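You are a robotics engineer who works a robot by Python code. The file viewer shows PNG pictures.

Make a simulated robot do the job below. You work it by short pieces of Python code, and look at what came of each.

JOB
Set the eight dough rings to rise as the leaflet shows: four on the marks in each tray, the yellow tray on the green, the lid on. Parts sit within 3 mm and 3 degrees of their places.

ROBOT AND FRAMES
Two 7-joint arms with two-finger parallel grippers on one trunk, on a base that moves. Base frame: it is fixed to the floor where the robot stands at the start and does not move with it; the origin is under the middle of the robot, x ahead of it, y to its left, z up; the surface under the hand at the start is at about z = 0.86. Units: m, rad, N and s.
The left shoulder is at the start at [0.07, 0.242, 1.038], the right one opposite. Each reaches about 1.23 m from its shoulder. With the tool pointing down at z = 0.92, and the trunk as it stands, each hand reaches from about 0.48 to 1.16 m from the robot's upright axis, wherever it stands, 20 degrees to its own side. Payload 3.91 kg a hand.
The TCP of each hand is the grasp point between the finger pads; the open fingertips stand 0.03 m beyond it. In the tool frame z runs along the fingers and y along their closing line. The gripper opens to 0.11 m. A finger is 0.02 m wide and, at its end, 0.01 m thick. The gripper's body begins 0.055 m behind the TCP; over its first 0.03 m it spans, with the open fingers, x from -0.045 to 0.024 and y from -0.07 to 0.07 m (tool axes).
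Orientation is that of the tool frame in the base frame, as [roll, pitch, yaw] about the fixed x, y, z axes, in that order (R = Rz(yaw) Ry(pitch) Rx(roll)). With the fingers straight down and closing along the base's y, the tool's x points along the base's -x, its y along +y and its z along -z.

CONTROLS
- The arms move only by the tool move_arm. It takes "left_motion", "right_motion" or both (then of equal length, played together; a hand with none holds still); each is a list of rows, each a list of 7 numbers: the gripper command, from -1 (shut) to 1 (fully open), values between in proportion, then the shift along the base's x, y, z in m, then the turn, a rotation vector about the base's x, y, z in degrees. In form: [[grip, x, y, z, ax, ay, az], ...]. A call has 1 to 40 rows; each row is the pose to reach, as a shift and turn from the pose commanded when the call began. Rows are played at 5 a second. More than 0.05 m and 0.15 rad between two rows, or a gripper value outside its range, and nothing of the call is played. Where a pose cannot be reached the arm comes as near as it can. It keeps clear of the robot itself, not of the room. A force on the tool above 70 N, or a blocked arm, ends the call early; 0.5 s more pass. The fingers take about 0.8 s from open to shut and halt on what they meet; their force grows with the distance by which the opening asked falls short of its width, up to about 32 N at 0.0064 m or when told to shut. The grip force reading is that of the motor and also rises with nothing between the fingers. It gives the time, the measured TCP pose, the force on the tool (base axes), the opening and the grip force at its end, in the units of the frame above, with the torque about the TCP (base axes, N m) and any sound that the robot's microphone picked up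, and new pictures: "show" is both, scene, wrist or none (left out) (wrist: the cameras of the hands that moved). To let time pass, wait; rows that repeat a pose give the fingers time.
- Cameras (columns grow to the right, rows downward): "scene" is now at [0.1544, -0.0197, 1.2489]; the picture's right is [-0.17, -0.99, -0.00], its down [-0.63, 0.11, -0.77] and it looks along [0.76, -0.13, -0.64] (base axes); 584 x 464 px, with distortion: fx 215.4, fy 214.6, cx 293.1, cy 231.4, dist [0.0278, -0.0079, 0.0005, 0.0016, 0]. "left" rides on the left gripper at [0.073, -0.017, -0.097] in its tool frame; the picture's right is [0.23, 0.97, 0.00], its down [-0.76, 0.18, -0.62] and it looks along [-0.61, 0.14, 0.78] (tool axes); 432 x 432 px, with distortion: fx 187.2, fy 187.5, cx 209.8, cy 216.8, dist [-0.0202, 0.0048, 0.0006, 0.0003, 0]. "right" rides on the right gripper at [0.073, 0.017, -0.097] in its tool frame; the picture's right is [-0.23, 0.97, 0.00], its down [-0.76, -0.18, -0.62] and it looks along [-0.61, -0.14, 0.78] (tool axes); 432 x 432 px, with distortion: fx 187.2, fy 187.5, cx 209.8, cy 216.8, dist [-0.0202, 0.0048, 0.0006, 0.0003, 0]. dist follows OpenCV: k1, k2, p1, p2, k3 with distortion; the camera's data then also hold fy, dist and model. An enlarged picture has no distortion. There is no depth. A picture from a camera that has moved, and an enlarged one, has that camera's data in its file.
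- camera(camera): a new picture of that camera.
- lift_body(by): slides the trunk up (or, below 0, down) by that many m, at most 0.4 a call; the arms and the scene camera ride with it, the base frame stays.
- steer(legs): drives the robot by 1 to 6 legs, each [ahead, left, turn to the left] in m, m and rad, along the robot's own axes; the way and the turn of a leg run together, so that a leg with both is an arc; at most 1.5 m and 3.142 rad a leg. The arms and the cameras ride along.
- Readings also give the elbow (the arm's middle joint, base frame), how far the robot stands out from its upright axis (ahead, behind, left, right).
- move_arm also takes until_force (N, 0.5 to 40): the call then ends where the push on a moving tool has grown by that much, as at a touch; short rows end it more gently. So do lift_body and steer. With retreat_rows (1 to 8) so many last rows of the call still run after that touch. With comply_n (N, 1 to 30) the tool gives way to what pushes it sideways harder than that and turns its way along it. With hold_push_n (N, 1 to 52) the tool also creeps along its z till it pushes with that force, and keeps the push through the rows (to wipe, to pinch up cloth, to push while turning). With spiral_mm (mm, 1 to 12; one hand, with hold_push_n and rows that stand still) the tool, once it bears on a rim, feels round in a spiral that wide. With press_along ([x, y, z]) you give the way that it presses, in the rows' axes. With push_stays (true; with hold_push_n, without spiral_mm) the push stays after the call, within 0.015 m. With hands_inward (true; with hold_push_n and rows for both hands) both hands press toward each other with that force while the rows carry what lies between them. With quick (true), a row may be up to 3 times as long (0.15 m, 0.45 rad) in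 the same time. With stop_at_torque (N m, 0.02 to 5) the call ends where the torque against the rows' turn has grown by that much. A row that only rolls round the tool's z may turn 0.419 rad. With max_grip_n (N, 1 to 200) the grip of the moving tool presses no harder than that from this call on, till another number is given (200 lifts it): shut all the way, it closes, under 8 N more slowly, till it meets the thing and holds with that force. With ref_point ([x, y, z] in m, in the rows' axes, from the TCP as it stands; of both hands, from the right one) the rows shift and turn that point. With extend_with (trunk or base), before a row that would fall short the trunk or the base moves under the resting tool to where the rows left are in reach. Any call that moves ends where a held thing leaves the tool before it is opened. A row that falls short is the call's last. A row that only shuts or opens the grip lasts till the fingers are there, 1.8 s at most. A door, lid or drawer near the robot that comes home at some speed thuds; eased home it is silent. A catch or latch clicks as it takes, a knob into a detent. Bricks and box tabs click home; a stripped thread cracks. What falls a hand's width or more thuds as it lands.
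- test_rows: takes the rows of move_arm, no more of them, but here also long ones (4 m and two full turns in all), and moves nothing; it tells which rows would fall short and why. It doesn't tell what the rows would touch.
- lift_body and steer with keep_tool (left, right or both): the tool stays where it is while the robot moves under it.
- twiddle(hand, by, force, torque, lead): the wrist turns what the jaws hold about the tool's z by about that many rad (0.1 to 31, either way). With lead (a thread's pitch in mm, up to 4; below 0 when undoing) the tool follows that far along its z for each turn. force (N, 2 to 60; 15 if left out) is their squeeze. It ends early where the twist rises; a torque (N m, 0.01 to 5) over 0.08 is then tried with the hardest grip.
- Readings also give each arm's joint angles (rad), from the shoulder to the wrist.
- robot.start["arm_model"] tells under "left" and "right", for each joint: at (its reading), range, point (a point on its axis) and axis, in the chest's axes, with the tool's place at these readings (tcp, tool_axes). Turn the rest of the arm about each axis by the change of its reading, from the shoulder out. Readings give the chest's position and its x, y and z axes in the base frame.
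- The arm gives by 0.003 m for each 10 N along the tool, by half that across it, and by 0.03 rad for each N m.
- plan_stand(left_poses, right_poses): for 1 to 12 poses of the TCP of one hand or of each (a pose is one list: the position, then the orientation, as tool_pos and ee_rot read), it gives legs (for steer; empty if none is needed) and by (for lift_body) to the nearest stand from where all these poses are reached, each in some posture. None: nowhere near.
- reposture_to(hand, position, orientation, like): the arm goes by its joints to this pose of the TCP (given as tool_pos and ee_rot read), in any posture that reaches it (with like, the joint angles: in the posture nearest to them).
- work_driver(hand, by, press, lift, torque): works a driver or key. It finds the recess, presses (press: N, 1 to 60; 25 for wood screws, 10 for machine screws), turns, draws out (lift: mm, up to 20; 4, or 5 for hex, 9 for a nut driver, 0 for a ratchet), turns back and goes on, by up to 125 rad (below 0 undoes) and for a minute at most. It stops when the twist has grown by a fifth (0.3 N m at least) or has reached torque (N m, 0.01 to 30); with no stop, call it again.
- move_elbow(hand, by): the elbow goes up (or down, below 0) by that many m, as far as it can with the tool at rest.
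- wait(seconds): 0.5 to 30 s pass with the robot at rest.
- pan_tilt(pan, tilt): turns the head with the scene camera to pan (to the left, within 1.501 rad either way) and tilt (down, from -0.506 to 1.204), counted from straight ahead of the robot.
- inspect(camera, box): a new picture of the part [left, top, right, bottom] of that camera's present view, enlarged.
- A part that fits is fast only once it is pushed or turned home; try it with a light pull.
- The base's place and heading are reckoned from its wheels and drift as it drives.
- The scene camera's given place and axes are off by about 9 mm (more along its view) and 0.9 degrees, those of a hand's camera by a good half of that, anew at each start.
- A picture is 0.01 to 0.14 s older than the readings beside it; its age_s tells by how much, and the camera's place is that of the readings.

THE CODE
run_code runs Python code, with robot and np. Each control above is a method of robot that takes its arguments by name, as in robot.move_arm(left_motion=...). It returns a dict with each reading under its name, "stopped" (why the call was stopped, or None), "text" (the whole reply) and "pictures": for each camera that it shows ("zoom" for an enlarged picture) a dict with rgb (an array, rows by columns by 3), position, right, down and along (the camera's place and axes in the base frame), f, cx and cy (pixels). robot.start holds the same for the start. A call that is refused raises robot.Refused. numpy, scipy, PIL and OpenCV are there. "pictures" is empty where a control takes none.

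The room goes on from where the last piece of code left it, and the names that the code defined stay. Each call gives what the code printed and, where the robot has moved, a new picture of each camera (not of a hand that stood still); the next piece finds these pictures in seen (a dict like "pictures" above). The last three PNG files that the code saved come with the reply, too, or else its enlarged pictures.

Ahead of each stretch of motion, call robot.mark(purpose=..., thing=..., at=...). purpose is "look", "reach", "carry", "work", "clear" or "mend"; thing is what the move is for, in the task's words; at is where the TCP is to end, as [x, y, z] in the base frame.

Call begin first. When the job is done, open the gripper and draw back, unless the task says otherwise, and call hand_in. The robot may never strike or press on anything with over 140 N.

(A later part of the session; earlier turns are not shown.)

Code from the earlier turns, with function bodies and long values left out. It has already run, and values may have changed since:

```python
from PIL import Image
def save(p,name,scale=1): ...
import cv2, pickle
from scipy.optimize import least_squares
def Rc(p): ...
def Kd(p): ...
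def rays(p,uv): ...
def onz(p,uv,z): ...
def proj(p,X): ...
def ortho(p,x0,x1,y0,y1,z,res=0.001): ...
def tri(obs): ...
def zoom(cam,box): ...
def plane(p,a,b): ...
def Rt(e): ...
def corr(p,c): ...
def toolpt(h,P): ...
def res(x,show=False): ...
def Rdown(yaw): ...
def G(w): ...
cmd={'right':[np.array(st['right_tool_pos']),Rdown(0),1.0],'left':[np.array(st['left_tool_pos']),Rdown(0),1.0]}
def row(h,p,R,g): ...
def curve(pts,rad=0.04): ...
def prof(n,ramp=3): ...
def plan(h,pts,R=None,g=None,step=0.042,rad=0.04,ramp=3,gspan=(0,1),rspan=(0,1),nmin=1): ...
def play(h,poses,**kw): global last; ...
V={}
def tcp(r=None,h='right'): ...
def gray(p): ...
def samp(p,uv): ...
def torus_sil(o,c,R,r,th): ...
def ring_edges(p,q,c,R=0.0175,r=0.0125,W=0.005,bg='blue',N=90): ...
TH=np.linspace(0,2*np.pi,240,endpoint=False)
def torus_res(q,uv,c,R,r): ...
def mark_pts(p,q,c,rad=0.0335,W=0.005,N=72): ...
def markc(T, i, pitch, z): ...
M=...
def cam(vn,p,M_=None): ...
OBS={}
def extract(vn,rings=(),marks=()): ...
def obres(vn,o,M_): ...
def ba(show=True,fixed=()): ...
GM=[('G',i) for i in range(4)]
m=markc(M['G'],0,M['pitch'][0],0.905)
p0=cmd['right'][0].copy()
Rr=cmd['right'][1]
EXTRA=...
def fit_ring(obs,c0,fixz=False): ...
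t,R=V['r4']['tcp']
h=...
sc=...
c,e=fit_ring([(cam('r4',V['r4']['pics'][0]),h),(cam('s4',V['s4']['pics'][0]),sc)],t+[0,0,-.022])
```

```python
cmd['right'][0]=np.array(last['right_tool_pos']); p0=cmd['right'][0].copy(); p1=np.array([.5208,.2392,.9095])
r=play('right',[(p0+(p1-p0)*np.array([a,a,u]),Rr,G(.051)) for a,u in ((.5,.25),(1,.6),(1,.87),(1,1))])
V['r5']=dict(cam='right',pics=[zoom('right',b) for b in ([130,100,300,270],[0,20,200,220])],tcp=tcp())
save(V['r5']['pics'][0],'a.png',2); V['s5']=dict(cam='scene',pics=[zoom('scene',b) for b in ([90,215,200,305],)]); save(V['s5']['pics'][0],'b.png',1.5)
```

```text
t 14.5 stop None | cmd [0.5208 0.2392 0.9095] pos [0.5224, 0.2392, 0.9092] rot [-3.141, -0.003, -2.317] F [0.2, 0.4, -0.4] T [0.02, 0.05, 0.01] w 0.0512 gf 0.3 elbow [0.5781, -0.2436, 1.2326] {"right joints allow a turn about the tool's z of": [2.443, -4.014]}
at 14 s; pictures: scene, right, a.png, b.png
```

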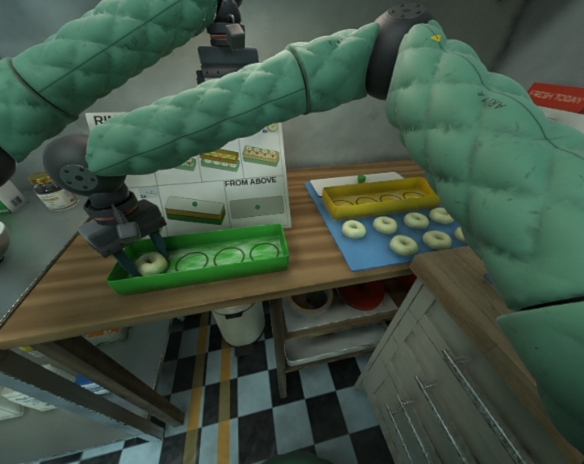

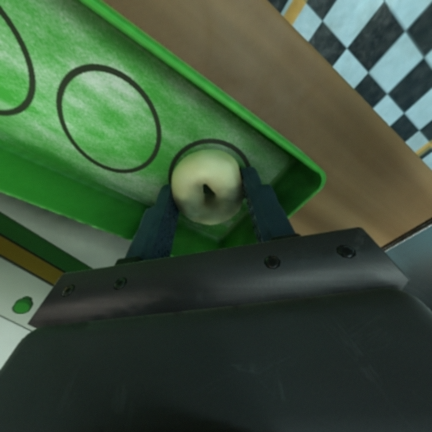

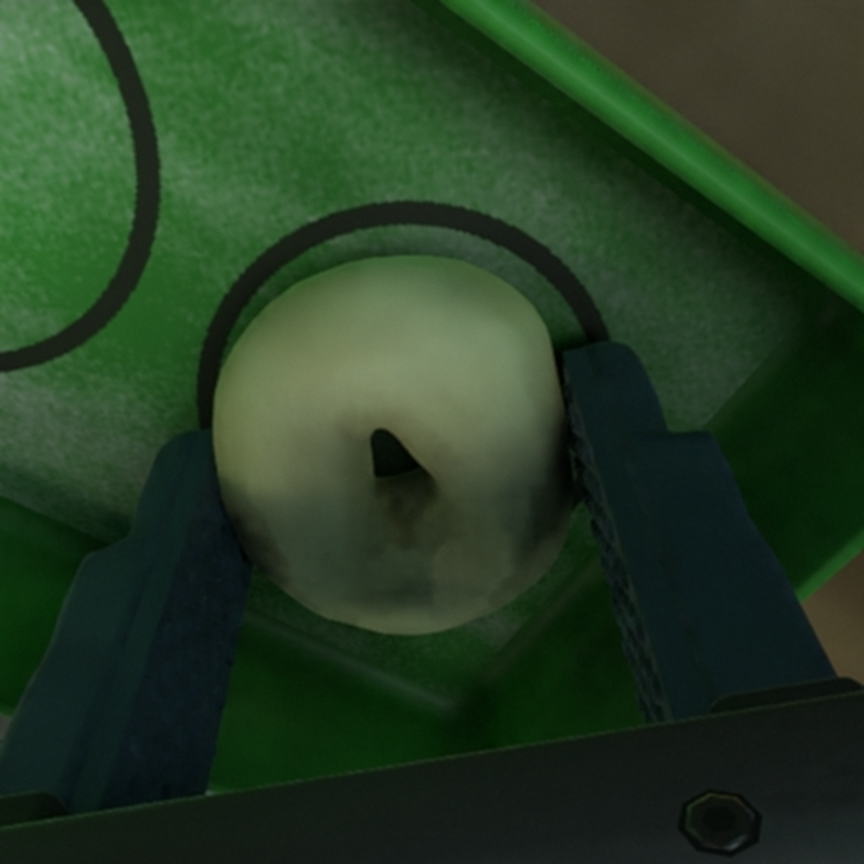

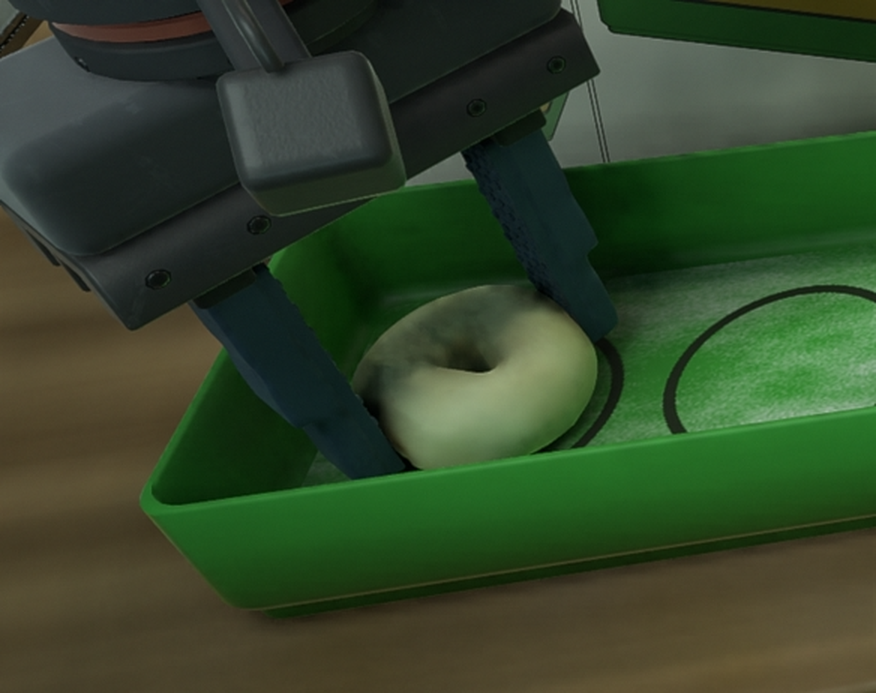

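```python
extract('r5',(),GM[:3]); extract('s5',(),GM[1:2]); ba(False,fixed=('pitch',))
h=np.array([(410,255),(320,272),(250,320),(213,415),(225,500),(270,580),(330,620),(410,634),(490,612),(555,545),(556,365),(535,310),(480,268)])/2
sc=np.array([(490,285),(440,297),(390,328),(355,372),(410,465),(520,459),(570,425),(597,375),(580,328)])/1.5
mk=markc(M['G'],0,.08,M['zg'][0]); t,R=V['r5']['tcp']
o=[(cam('r5',V['r5']['pics'][0]),h),(cam('s5',V['s5']['pics'][0]),sc)]
c,e=fit_ring(o,t+[0,0,-.022]); print('free',c-mk,e,c-t)
for oo in ([o[0]],[o[1]]):
    c,e=fit_ring(oo,mk+[0,0,.0131],True); print('fixz',c-mk,e)
print(mk,M['v_r5'],M['v_s5'],t)
```

```text
free [ 0.0011 -0.0006  0.012 ] 0.0010688038578586432 [-0.0001  0.0005 -0.0275]
fixz [ 0.0005 -0.0007  0.0131] 0.0011666436774913178
fixz [ 0.0004 -0.0016  0.0131] 0.0010749244864782777
[0.5212 0.2403 0.8697] [-0.0005  0.0001 -0.0004  0.0002 -0.001  -0.0014] [-0.      0.     -0.     -0.0001 -0.0001 -0.    ] [0.5224 0.2392 0.9092]
at 14 s; pictures: none, as the robot has not moved
```

```python
robot.mark(purpose='clear',thing='first dough ring',at=[.521,.239,.97])
p0=cmd['right'][0].copy()
r=play('right',[(p0,Rr,G(.060)),(p0,Rr,G(.070))])
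V['r6']=dict(cam='right',pics=[zoom('right',b) for b in ([130,100,300,270],[0,20,200,220])],tcp=tcp())
save(V['r6']['pics'][0],'a.png',2); V['s6']=dict(cam='scene',pics=[zoom('scene',b) for b in ([90,215,200,305],)]); save(V['s6']['pics'][0],'b.png',1.5)
```

```text
t 15.3 stop None | cmd [0.5208 0.2392 0.9095] pos [0.5225, 0.2392, 0.9091] rot [-3.141, -0.004, -2.317] F [-1.4, -0.2, 0.0] T [-0.01, 0.02, 0.02] w 0.0703 gf 0.0 elbow [0.5755, -0.2442, 1.2373] {'left_mean force': [0.09, -0.16, -0.07], 'right_mean force': [-0.11, -0.16, -0.15], "right joints allow a turn about the tool's z of": [2.443, -4.014]}
at 15 s; pictures: scene, right, a.png, b.png
```

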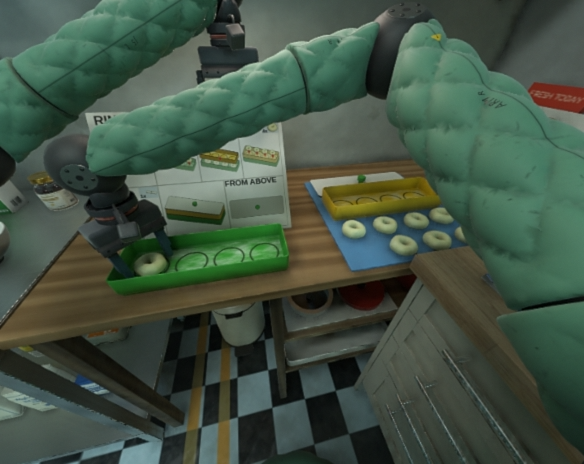

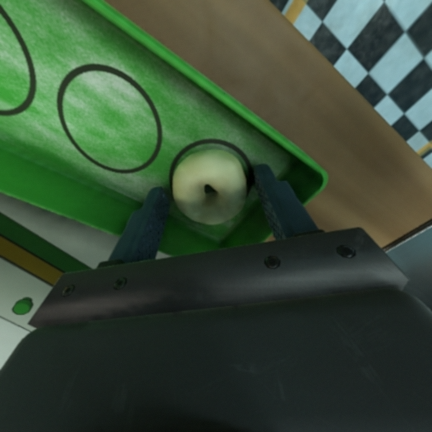

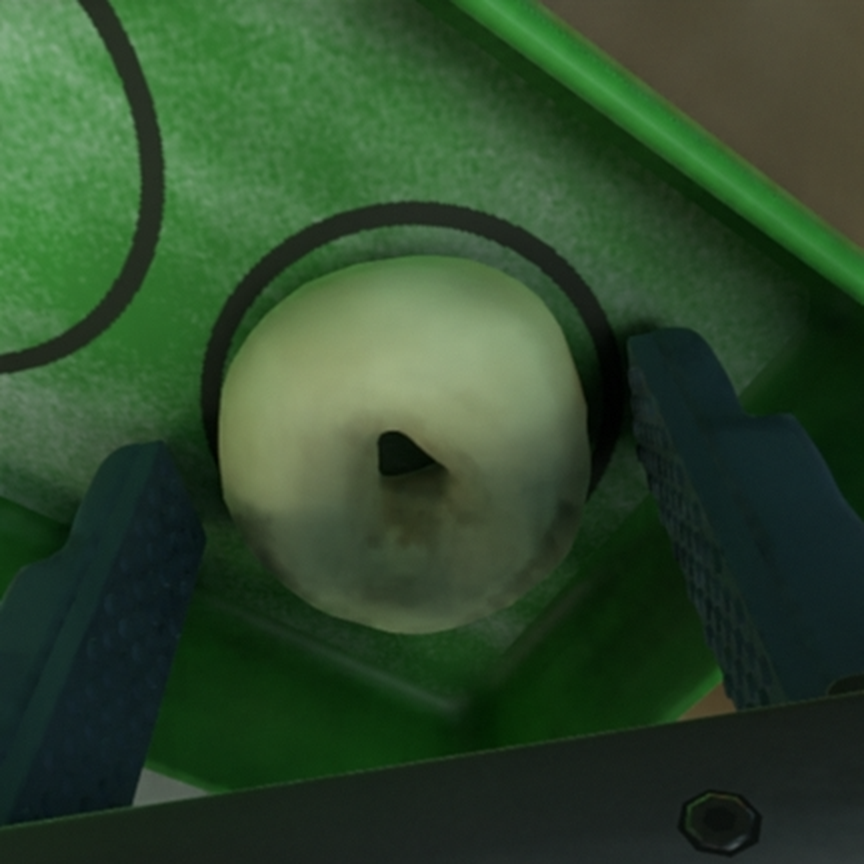

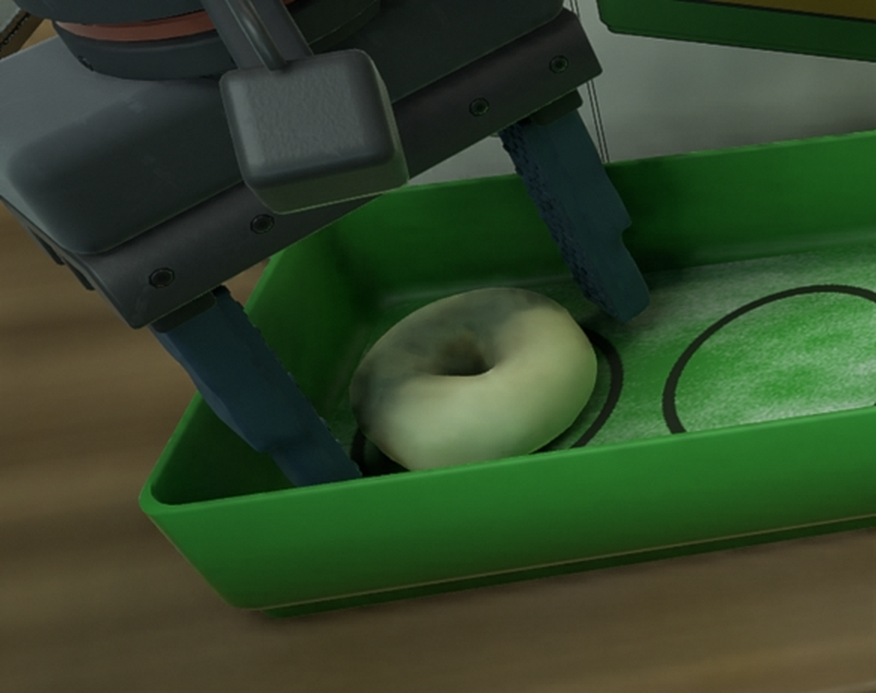

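```python
extract('r6',(),GM[:3]); extract('s6',(),GM[1:2]); ba(False,fixed=('pitch',))
mk=markc(M['G'],0,.08,M['zg'][0])
def outline(vn,p,c,bg):
    q=cam(vn,p)
    for it in range(2):
        uv=ring_edges(p,q,c,M['R'][0],M['r'][0],bg=bg); c,e=fit_ring([(q,uv)],c,True)
    d=onz(q,uv,c[2])-c; a=np.degrees(np.arctan2(d[:,1],d[:,0]))%360; rr=torus_res(q,uv,c,M['R'][0],M['r'][0])+M['R'][0]+M['r'][0]
    k=np.argsort(a); rad=np.interp(np.arange(0,360,15),a[k],rr[k],period=360)
    return c,e,len(uv),np.round((rad[:12]+rad[12:])*1000,1)
print(outline('r1',V['r1']['pics'][0],np.r_[M['ring0'],M['zr']],'blue'))
o=outline('r6',V['r6']['pics'][0],mk+[0,0,.013],'green'); print(o,o[0]-mk)
o=outline('s6',V['s6']['pics'][0],mk+[0,0,.013],'green'); print(o,o[0]-mk)
print(outline('r1',V['r1']['pics'][1],np.r_[M['ring1'],M['zr']],'blue'))
```

```text
(array([ 0.4928, -0.2367,  0.8785]), np.float64(0.0005130320651013839), 86, array([60.1, 60.2, 59.6, 59.7, 59.3, 59.5, 59.5, 59.1, 59.1, 60. , 60. , 59.8]))
(array([0.521 , 0.2396, 0.8828]), np.float64(0.0012027668093781225), 84, array([59.5, 59.8, 59.9, 59.6, 59.3, 59.1, 59. , 57.2, 56.1, 55.7, 54.4, 55.8])) [-0.     -0.0006  0.013 ]
(array([0.5213, 0.2385, 0.8828]), np.float64(0.0011887531575343517), 87, array([56.5, 58. , 60.1, 59.8, 59.8, 59.8, 59.1, 56.2, 54.2, 54.9, 56. , 57.3])) [ 0.0003 -0.0017  0.013 ]
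(array([ 0.4976, -0.3267,  0.8785]), np.float64(0.0004930132187416035), 90, array([60.1, 59.6, 59. , 59.7, 59.5, 59.9, 59.8, 59.4, 59.7, 59.7, 59.7, 59.7]))
at 15 s; pictures: none, as the robot has not moved
```

```python
cmd['right'][0]=np.array([.5220,.2395,.9095]); p0=cmd['right'][0].copy()
ZG=.901; c=M['ring1']
robot.mark(purpose='reach',thing='second dough ring',at=[float(c[0]),float(c[1]),ZG])
def hop(tg,zc,g=None,gspan=(.15,.7),step=.045,last_d=(.014,.005,0),R=None,rspan=(.12,.85)):
    p0=cmd['right'][0]; tg=np.array(tg,float)
    P=plan('right',[(p0[0],p0[1],zc),(tg[0],tg[1],zc),tg],R=R,g=g,gspan=gspan,rspan=rspan,step=step,rad=0.035,ramp=4.5)
    return P
P=hop((c[0],c[1],ZG),.99,g=G(.076)); print(np.array([q[0] for q in P]))
r=play('right',P)
V['r7']=dict(cam='right',pics=[zoom('right',b) for b in ([130,100,300,270],)],tcp=tcp()); save(V['r7']['pics'][0],'a.png',2)
o=outline('r7',V['r7']['pics'][0],np.r_[c,M['zr']],'blue'); print(o,o[0]-tcp()[0])
```

```text
[[ 0.522   0.2395  0.9164]
 [ 0.522   0.2395  0.9332]
 [ 0.522   0.2392  0.9599]
 [ 0.521   0.2166  0.9859]
 [ 0.5191  0.1725  0.99  ]
 [ 0.5172  0.128   0.99  ]
 [ 0.5153  0.0836  0.99  ]
 [ 0.5134  0.0391  0.99  ]
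 [ 0.5115 -0.0054  0.99  ]
 [ 0.5095 -0.0499  0.99  ]
 [ 0.5076 -0.0944  0.99  ]
 [ 0.5057 -0.1388  0.99  ]
 [ 0.5038 -0.1833  0.99  ]
 [ 0.5019 -0.2278  0.99  ]
 [ 0.5    -0.2723  0.99  ]
 [ 0.4981 -0.3144  0.9813]
 [ 0.4976 -0.3263  0.9485]
 [ 0.4976 -0.3268  0.9228]
 [ 0.4976 -0.3268  0.9069]
 [ 0.4976 -0.3268  0.901 ]]
t 20.5 stop None | cmd [ 0.4976 -0.3268  0.901 ] pos [0.4979, -0.325, 0.9005] rot [3.14, -0.003, -2.316] F [-0.9, 0.9, 0.1] T [-0.01, 0.01, -0.03] w 0.0763 gf 0.0 elbow [0.2373, -0.7578, 1.1019] {"right joints allow a turn about the tool's z of": [2.618, -3.142]}
(array([ 0.4965, -0.3258,  0.8785]), np.float64(0.00043167587162028253), 80, array([59.4, 60.1, 60.3, 59.6, 59.1, 59.5, 59.4, 58.6, 58.6, 58.7, 58.7, 58.9])) [-0.0014 -0.0008 -0.022 ]
at 20 s; pictures: scene, right, a.png
```

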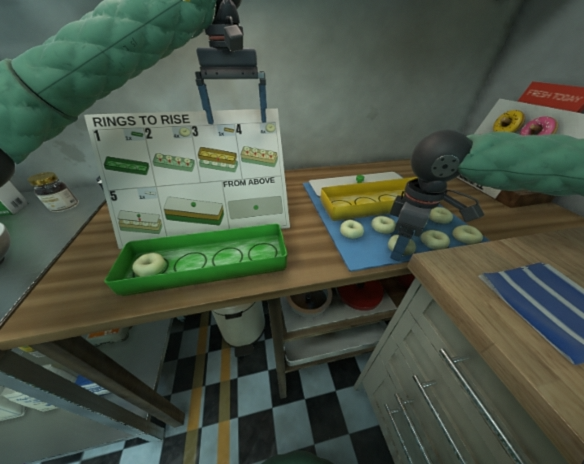

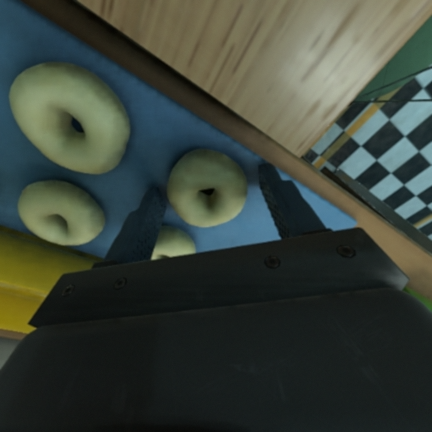

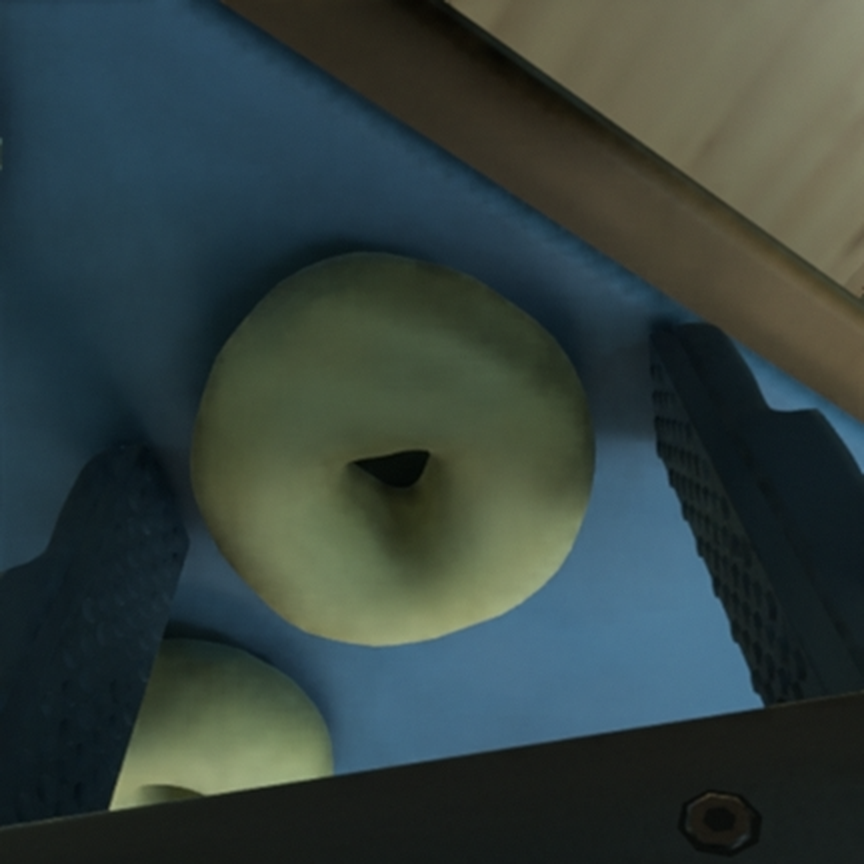

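```python
V['s7']=dict(cam='scene',pics=[zoom('scene',b) for b in ([100,225,200,305],[195,215,295,295])]); save(V['s7']['pics'][0],'b.png',1.5)
def fitview(vn,marks,rings=()):
    for it in range(2):
        extract(vn,rings,marks)
        def f(x):
            M_=dict(M); M_['v_'+vn]=x
            return np.concatenate([x/np.array([.0006]*3+[.002]*3)]+[obres(vn,o,M_) for o in OBS[vn]])
        M['v_'+vn]=least_squares(f,M['v_'+vn],loss='soft_l1',x_scale=.001).x
    print(vn,M['v_'+vn],[(o[1],len(o[3]),round(float(np.median(np.abs(obres(vn,o,M)))),2)) for o in OBS[vn]])
fitview('s7',GM[1:]); o=outline('s7',V['s7']['pics'][0],mk+[0,0,.013],'green'); print(o,o[0]-mk)
p0=cmd['right'][0].copy()
r=play('right',[(p0,Rr,G(w)) for w in (.064,.057,.052)])
V['r8']=dict(cam='right',pics=[zoom('right',b) for b in ([130,100,300,270],)],tcp=tcp()); save(V['r8']['pics'][0],'a.png',2)
```

```text
s7 [ 0.      0.     -0.     -0.0001  0.0001  0.0003] [(('G', 1), 31, 0.04), (('G', 2), 50, 0.05), (('G', 3), 50, 0.05)]
(array([0.521 , 0.2384, 0.8828]), np.float64(0.0010452115649775872), 88, array([56.3, 57.7, 59.5, 59.5, 59.6, 59.8, 59.2, 57.6, 56.5, 55.6, 56.6, 57.6])) [ 0.     -0.0017  0.013 ]
t 22.6 stop None | cmd [ 0.4976 -0.3268  0.901 ] pos [0.4984, -0.3254, 0.8993] rot [3.136, 0.003, -2.317] F [0.6, 1.0, 0.3] T [-0.02, -0.03, 0.0] w 0.0499 gf 0.7 elbow [0.235, -0.7535, 1.1025] {'left_mean force': [-0.06, 0.12, -0.07], 'right_mean force': [0.11, -0.08, 0.09], "right joints allow a turn about the tool's z of": [2.618, -3.142]}
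at 23 s; pictures: scene, right, b.png, a.png
```

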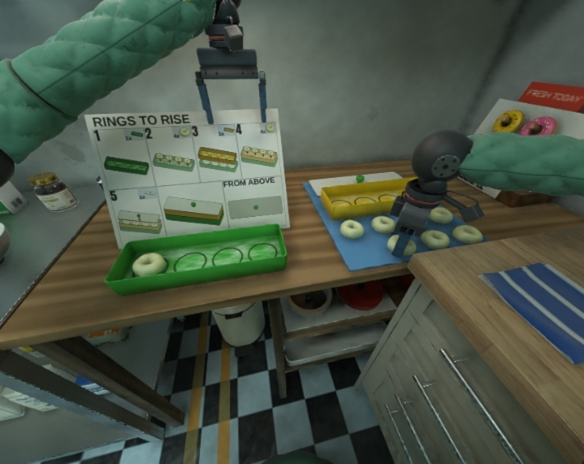

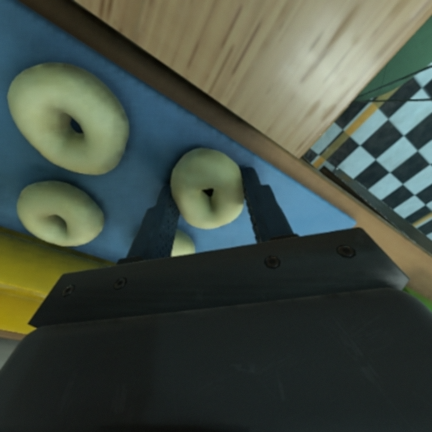

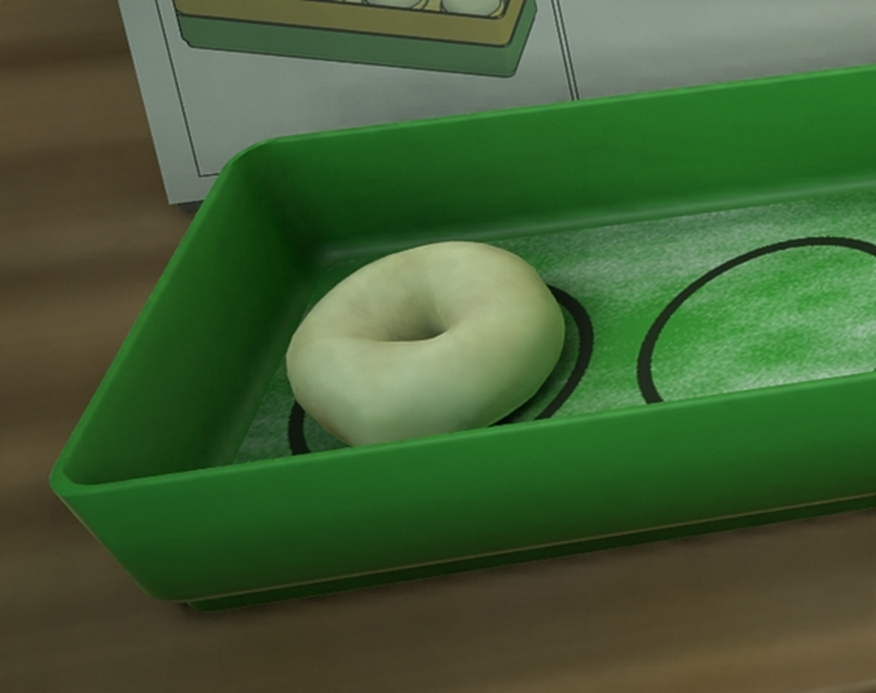

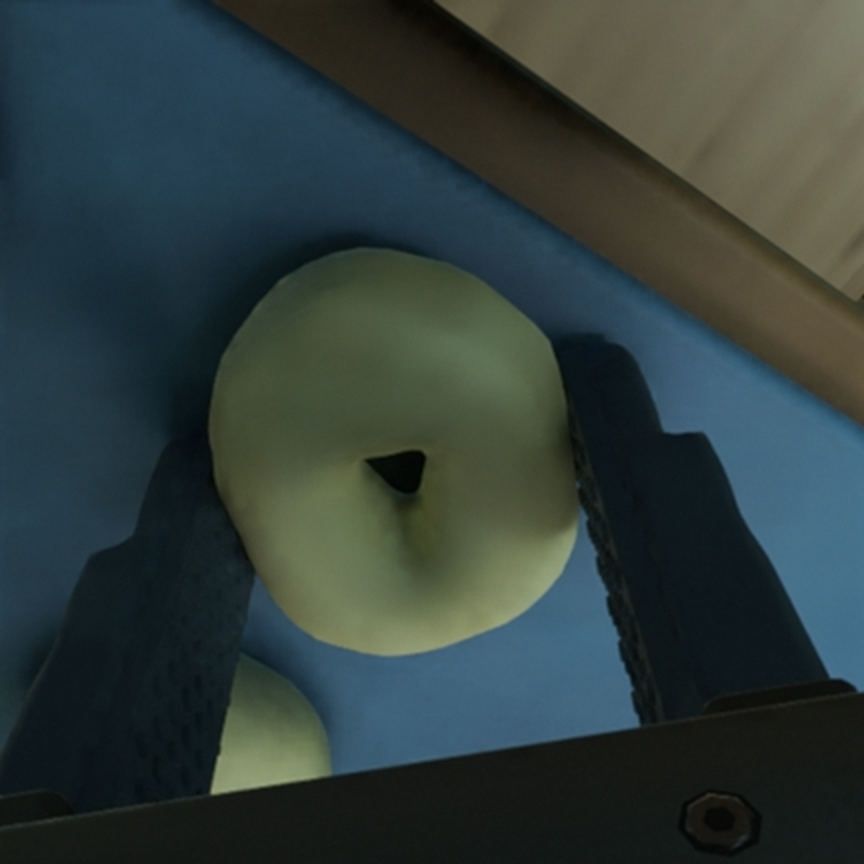

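```python
mk=markc(M['G'],1,.08,M['zg'][0])
robot.mark(purpose='carry',thing='second dough ring',at=[float(mk[0]),float(mk[1]),.906])
r=play('right',hop((mk[0]+.0008,mk[1]+.001,.918),.99))
def look_place(n,mk,marks,sbox,bg='green'):
    V['r%d'%n]=dict(cam='right',pics=[zoom('right',b) for b in ([130,100,300,270],[0,20,200,220])],tcp=tcp())
    V['s%d'%n]=dict(cam='scene',pics=[zoom('scene',sbox)])
    save(V['r%d'%n]['pics'][0],'a.png',2); save(V['s%d'%n]['pics'][0],'b.png',1.5)
    fitview('r%d'%n,marks); fitview('s%d'%n,marks)
    t,R=tcp(); c=t+[0,0,-.024]
    for it in range(3):
        obs=[]
        for vn in ('r%d'%n,'s%d'%n):
            p=V[vn]['pics'][0]; q=cam(vn,p); obs.append((q,ring_edges(p,q,c,M['R'][0],M['r'][0],bg=bg,W=.006)))
        c,e=fit_ring(obs,c)
    print('ring-mark',c-mk,'ring-tcp',c-t,e,[len(o[1]) for o in obs]); return c,obs
c,obs=look_place(9,mk,GM[1:],[120,215,240,305])
```

```text
t 27.3 stop None | cmd [0.5252 0.1612 0.918 ] pos [0.526, 0.1625, 0.9173] rot [3.142, 0.0, -2.316] F [0.6, 0.8, -0.6] T [-0.02, 0.01, 0.01] w 0.0504 gf 0.8 elbow [0.5683, -0.3186, 1.2357] {"right joints allow a turn about the tool's z of": [2.793, -3.84]}
r9 [ 0.0004  0.0002 -0.0003  0.      0.0003 -0.0011] [(('G', 1), 38, 0.07), (('G', 2), 72, 0.06), (('G', 3), 21, 0.04)]
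s9 [-0.      0.     -0.     -0.0002 -0.0002 -0.0004] [(('G', 1), 20, 0.12), (('G', 2), 33, 0.03)]
ring-mark [0.0011 0.0016 0.0193] ring-tcp [-0.0005 -0.0007 -0.0283] 0.0016351453288547713 [84, 77]
at 27 s; pictures: scene, right, a.png, b.png
```

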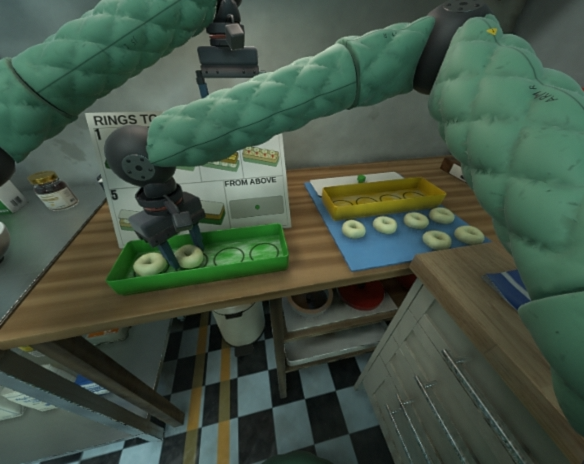

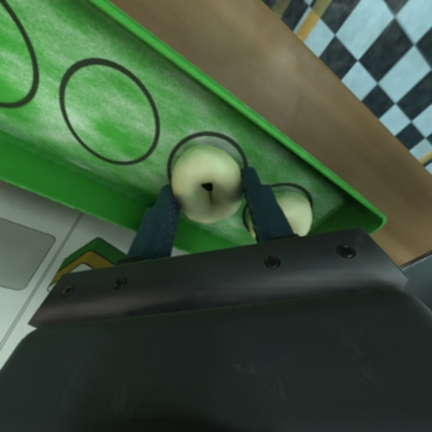

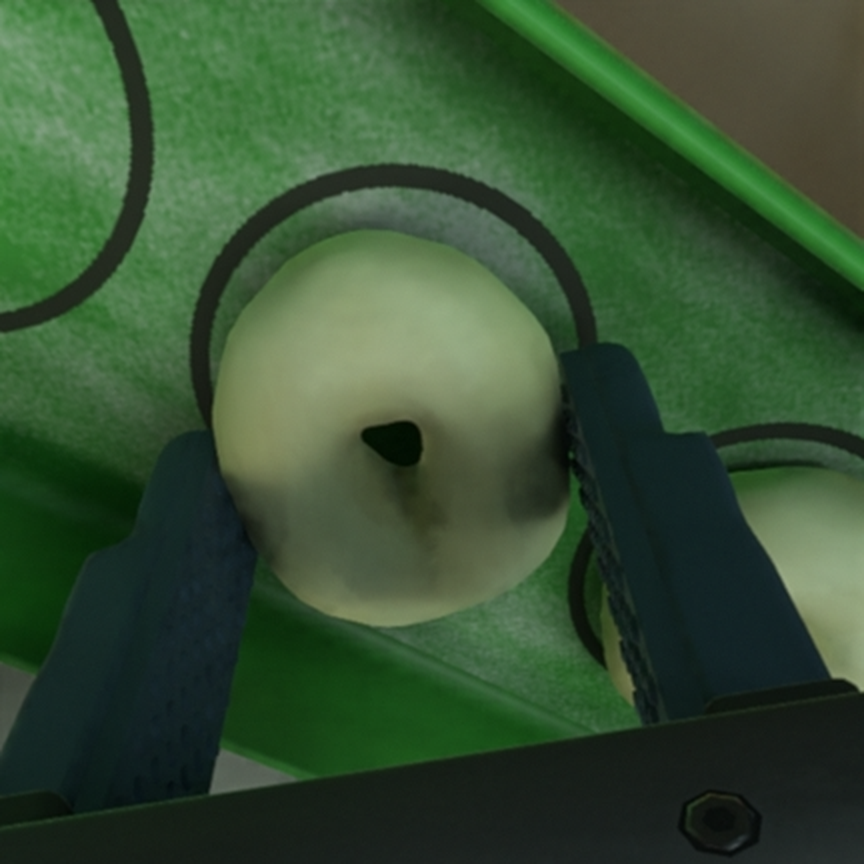

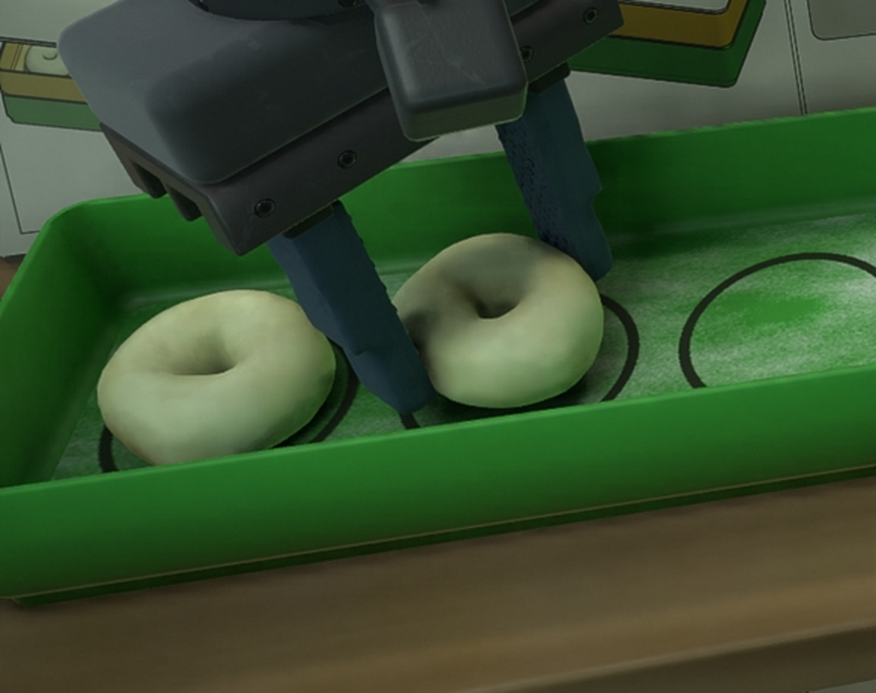

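```python
def setdown(d):
    p0=cmd['right'][0].copy(); g=cmd['right'][2]; d=np.array(d)
    return play('right',[(p0+d*[1,1,.55],cmd['right'][1],g),(p0+d,cmd['right'][1],g)])
r=setdown([-.0015,-.0015,-.008])
c,obs=look_place(10,mk,GM[1:],[120,215,240,305])
```

```text
t 28.0 stop None | cmd [0.5237 0.1597 0.91  ] pos [0.525, 0.1611, 0.9101] rot [3.142, 0.0, -2.316] F [0.0, -0.1, -0.8] T [0.0, 0.0, 0.0] w 0.0504 gf 0.3 elbow [0.5691, -0.3215, 1.2334] {"right joints allow a turn about the tool's z of": [2.793, -3.84]}
r10 [-0.001  -0.0001 -0.0001 -0.0001 -0.0004 -0.0013] [(('G', 1), 32, 0.13), (('G', 2), 72, 0.06), (('G', 3), 19, 0.06)]
s10 [ 0.      0.0001  0.     -0.      0.0002 -0.0005] [(('G', 1), 17, 0.1), (('G', 2), 33, 0.08)]
ring-mark [0.0002 0.0007 0.0117] ring-tcp [-0.0004 -0.0002 -0.0286] 0.0018581087235649961 [70, 75]
at 28 s; pictures: scene, right, a.png, b.png
```

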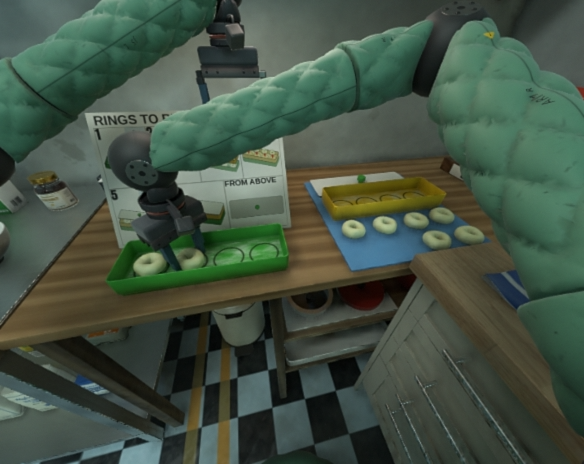

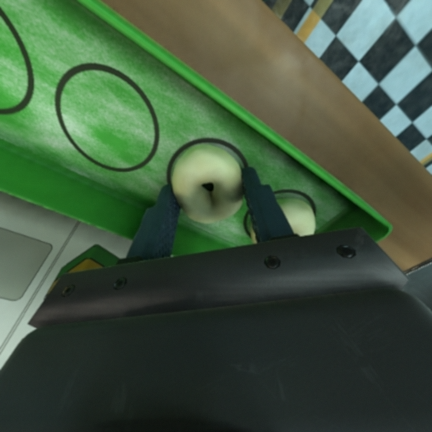

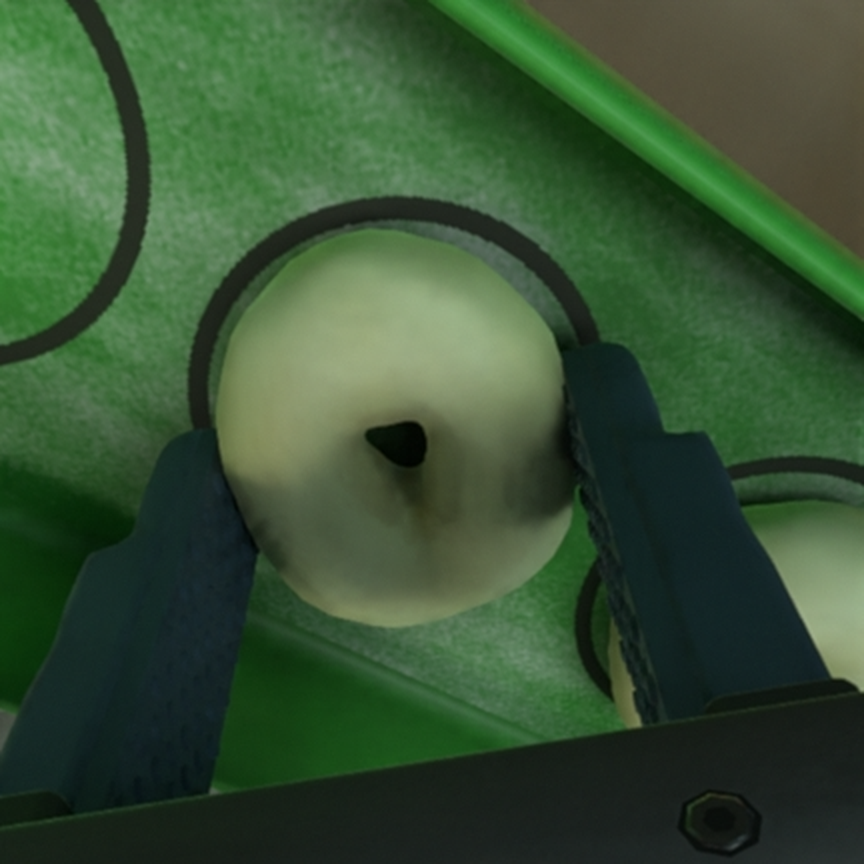

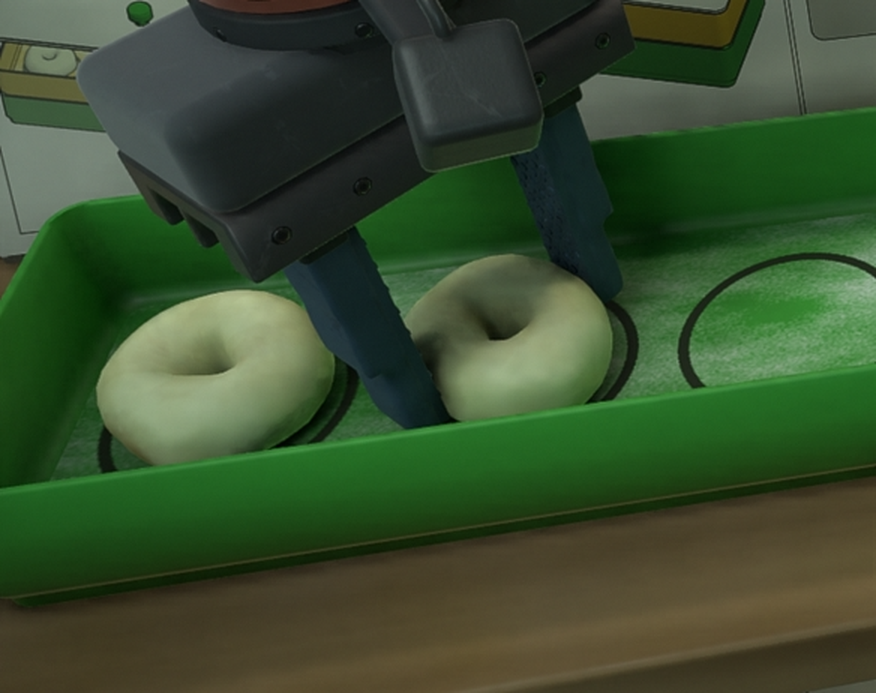

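```python
def release(n,mk,marks,sbox,name,bg='green'):
    p0=cmd['right'][0].copy()
    robot.mark(purpose='clear',thing=name,at=[float(p0[0]),float(p0[1]),float(p0[2]+.07)])
    play('right',[(p0,Rr,G(.060)),(p0,Rr,G(.070))])
    V['r%d'%n]=dict(cam='right',pics=[zoom('right',b) for b in ([130,100,300,270],[0,20,200,220])],tcp=tcp())
    V['s%d'%n]=dict(cam='scene',pics=[zoom('scene',sbox)])
    for vn,fn,s in (('r%d'%n,'a.png',2),('s%d'%n,'b.png',1.5)):
        fitview(vn,marks); p=V[vn]['pics'][0]
        o=outline(vn,p,mk+[0,0,.013],bg); print(o[1:],'off',o[0]-mk)
        im=cv2.resize(np.asarray(p['rgb']),None,fx=s,fy=s,interpolation=cv2.INTER_CUBIC); q=cam(vn,p)
        C,nn=torus_sil(q['position'],mk+[0,0,.013],M['R'][0],M['r'][0],TH[::4])
        for u in proj(q,np.r_[C+nn*M['r'][0],[mk+[0,0,.013]]]): cv2.circle(im,tuple(int(round(v)) for v in (u+.5)*s-.5),1,(255,0,0),-1)
        Image.fromarray(im).save(fn)
release(11,mk,GM[1:],[120,215,240,305],'second dough ring')
```

```text
t 28.7 stop None | cmd [0.5237 0.1597 0.91  ] pos [0.5248, 0.1611, 0.9104] rot [-3.14, -0.004, -2.315] F [-0.1, 0.3, 0.7] T [-0.03, -0.01, 0.01] w 0.0705 gf 0.0 elbow [0.5693, -0.3209, 1.2357] {'left_mean force': [0.14, -0.27, -0.05], 'right_mean force': [0.04, 0.31, -0.35], "right joints allow a turn about the tool's z of": [2.793, -3.84]}
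r11 [-0.001  -0.0005 -0.0002  0.0006 -0.0006 -0.0016] [(('G', 1), 44, 0.13), (('G', 2), 72, 0.07), (('G', 3), 20, 0.06)]
(np.float64(0.001472120606764994), 74, array([59.3, 61.1, 62.4, 62.1, 61.4, 60.8, 58.8, 57.3, 56. , 55.2, 60.8, 60.2])) off [-0.001  -0.0009  0.013 ]
s11 [ 0.      0.     -0.      0.0004 -0.0002 -0.0022] [(('G', 1), 23, 0.29), (('G', 2), 33, 0.1)]
(np.float64(0.0011513425093889074), 84, array([57.1, 57.7, 59.9, 61.2, 60.9, 59.9, 59.1, 58. , 56.8, 58.5, 56.1, 58.7])) off [-0.0019 -0.0004  0.013 ]
at 29 s; pictures: scene, right, a.png, b.png
```

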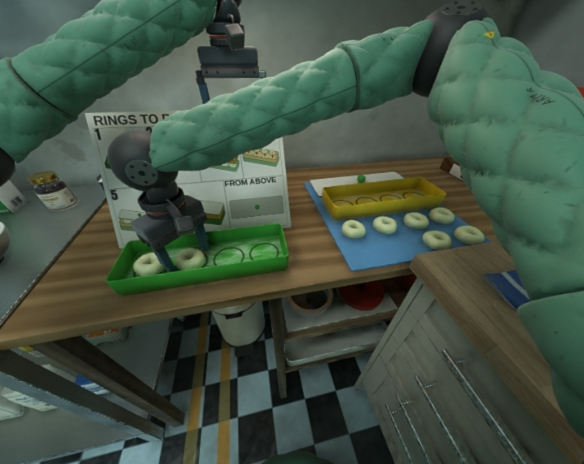

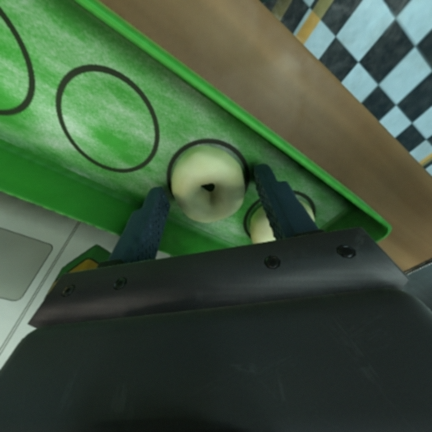

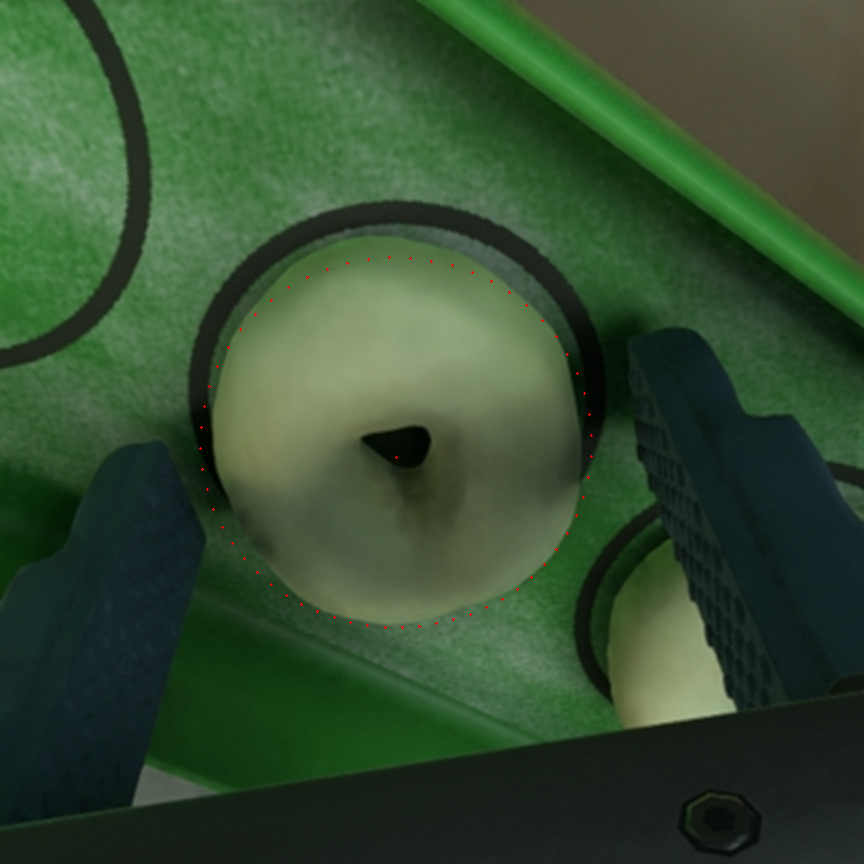

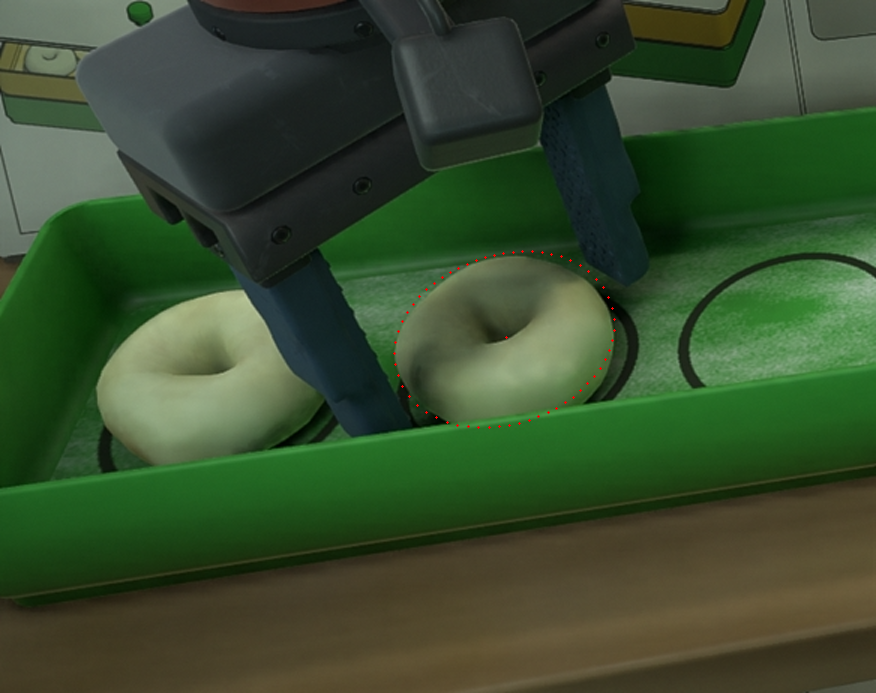

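```python
def reach(i,n,name,zc,zg=.9005):
    c=M['ring%d'%i]
    robot.mark(purpose='reach',thing=name,at=[float(c[0]),float(c[1]),zg])
    play('right',hop((c[0]-.0005,c[1]-.001,zg),zc,g=G(.076)))
    vn='r%d'%n; V[vn]=dict(cam='right',pics=[zoom('right',[130,100,300,270])],tcp=tcp()); save(V[vn]['pics'][0],'a.png',2)
    o=outline(vn,V[vn]['pics'][0],np.r_[c,M['zr']],'blue'); print(o,'ring-tcp',o[0]-tcp()[0]); return o[0]-tcp()[0]
off=reach(2,12,'third dough ring',.985)
V['s12']=dict(cam='scene',pics=[zoom('scene',b) for b in ([120,225,220,305],[195,215,295,295])]); save(V['s12']['pics'][0],'b.png',1.5)
fitview('s12',GM[2:])
for i in range(2):
    mk=markc(M['G'],i,.08,M['zg'][0]); o=outline('s12',V['s12']['pics'][0],mk+[0,0,.013],'green'); print(o[1:],o[0]-mk)
```

```text
t 33.6 stop None | cmd [ 0.5021 -0.4177  0.9005] pos [0.5017, -0.4164, 0.8999] rot [3.14, 0.0, -2.314] F [-0.3, 0.9, -0.3] T [0.04, 0.04, 0.02] w 0.0763 gf 0.1 elbow [0.1513, -0.7762, 1.0629] {"right joints allow a turn about the tool's z of": [2.793, -2.967]}
(array([ 0.5022, -0.4147,  0.8785]), np.float64(0.00047681546442751853), 86, array([59.8, 59.4, 59.4, 59.9, 59. , 59.8, 60.1, 59.5, 59.7, 59.6, 59.1, 59.1])) ring-tcp [ 0.0005  0.0017 -0.0214]
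s12 [ 0.      0.     -0.     -0.0001  0.0001  0.    ] [(('G', 2), 50, 0.06), (('G', 3), 50, 0.06)]
(np.float64(0.0011521921400123405), 90, array([56.2, 56.3, 59.4, 59.5, 59.6, 59.7, 59.2, 57.7, 56.5, 55.7, 56.8, 57.6])) [ 0.0002 -0.0018  0.013 ]
(np.float64(0.0013061565122400739), 88, array([55.8, 57.2, 59.4, 60.7, 60.4, 59.8, 59.3, 58.5, 57.2, 57.3, 57. , 56. ])) [-0.0016 -0.0008  0.013 ]
at 34 s; pictures: scene, right, a.png, b.png
```

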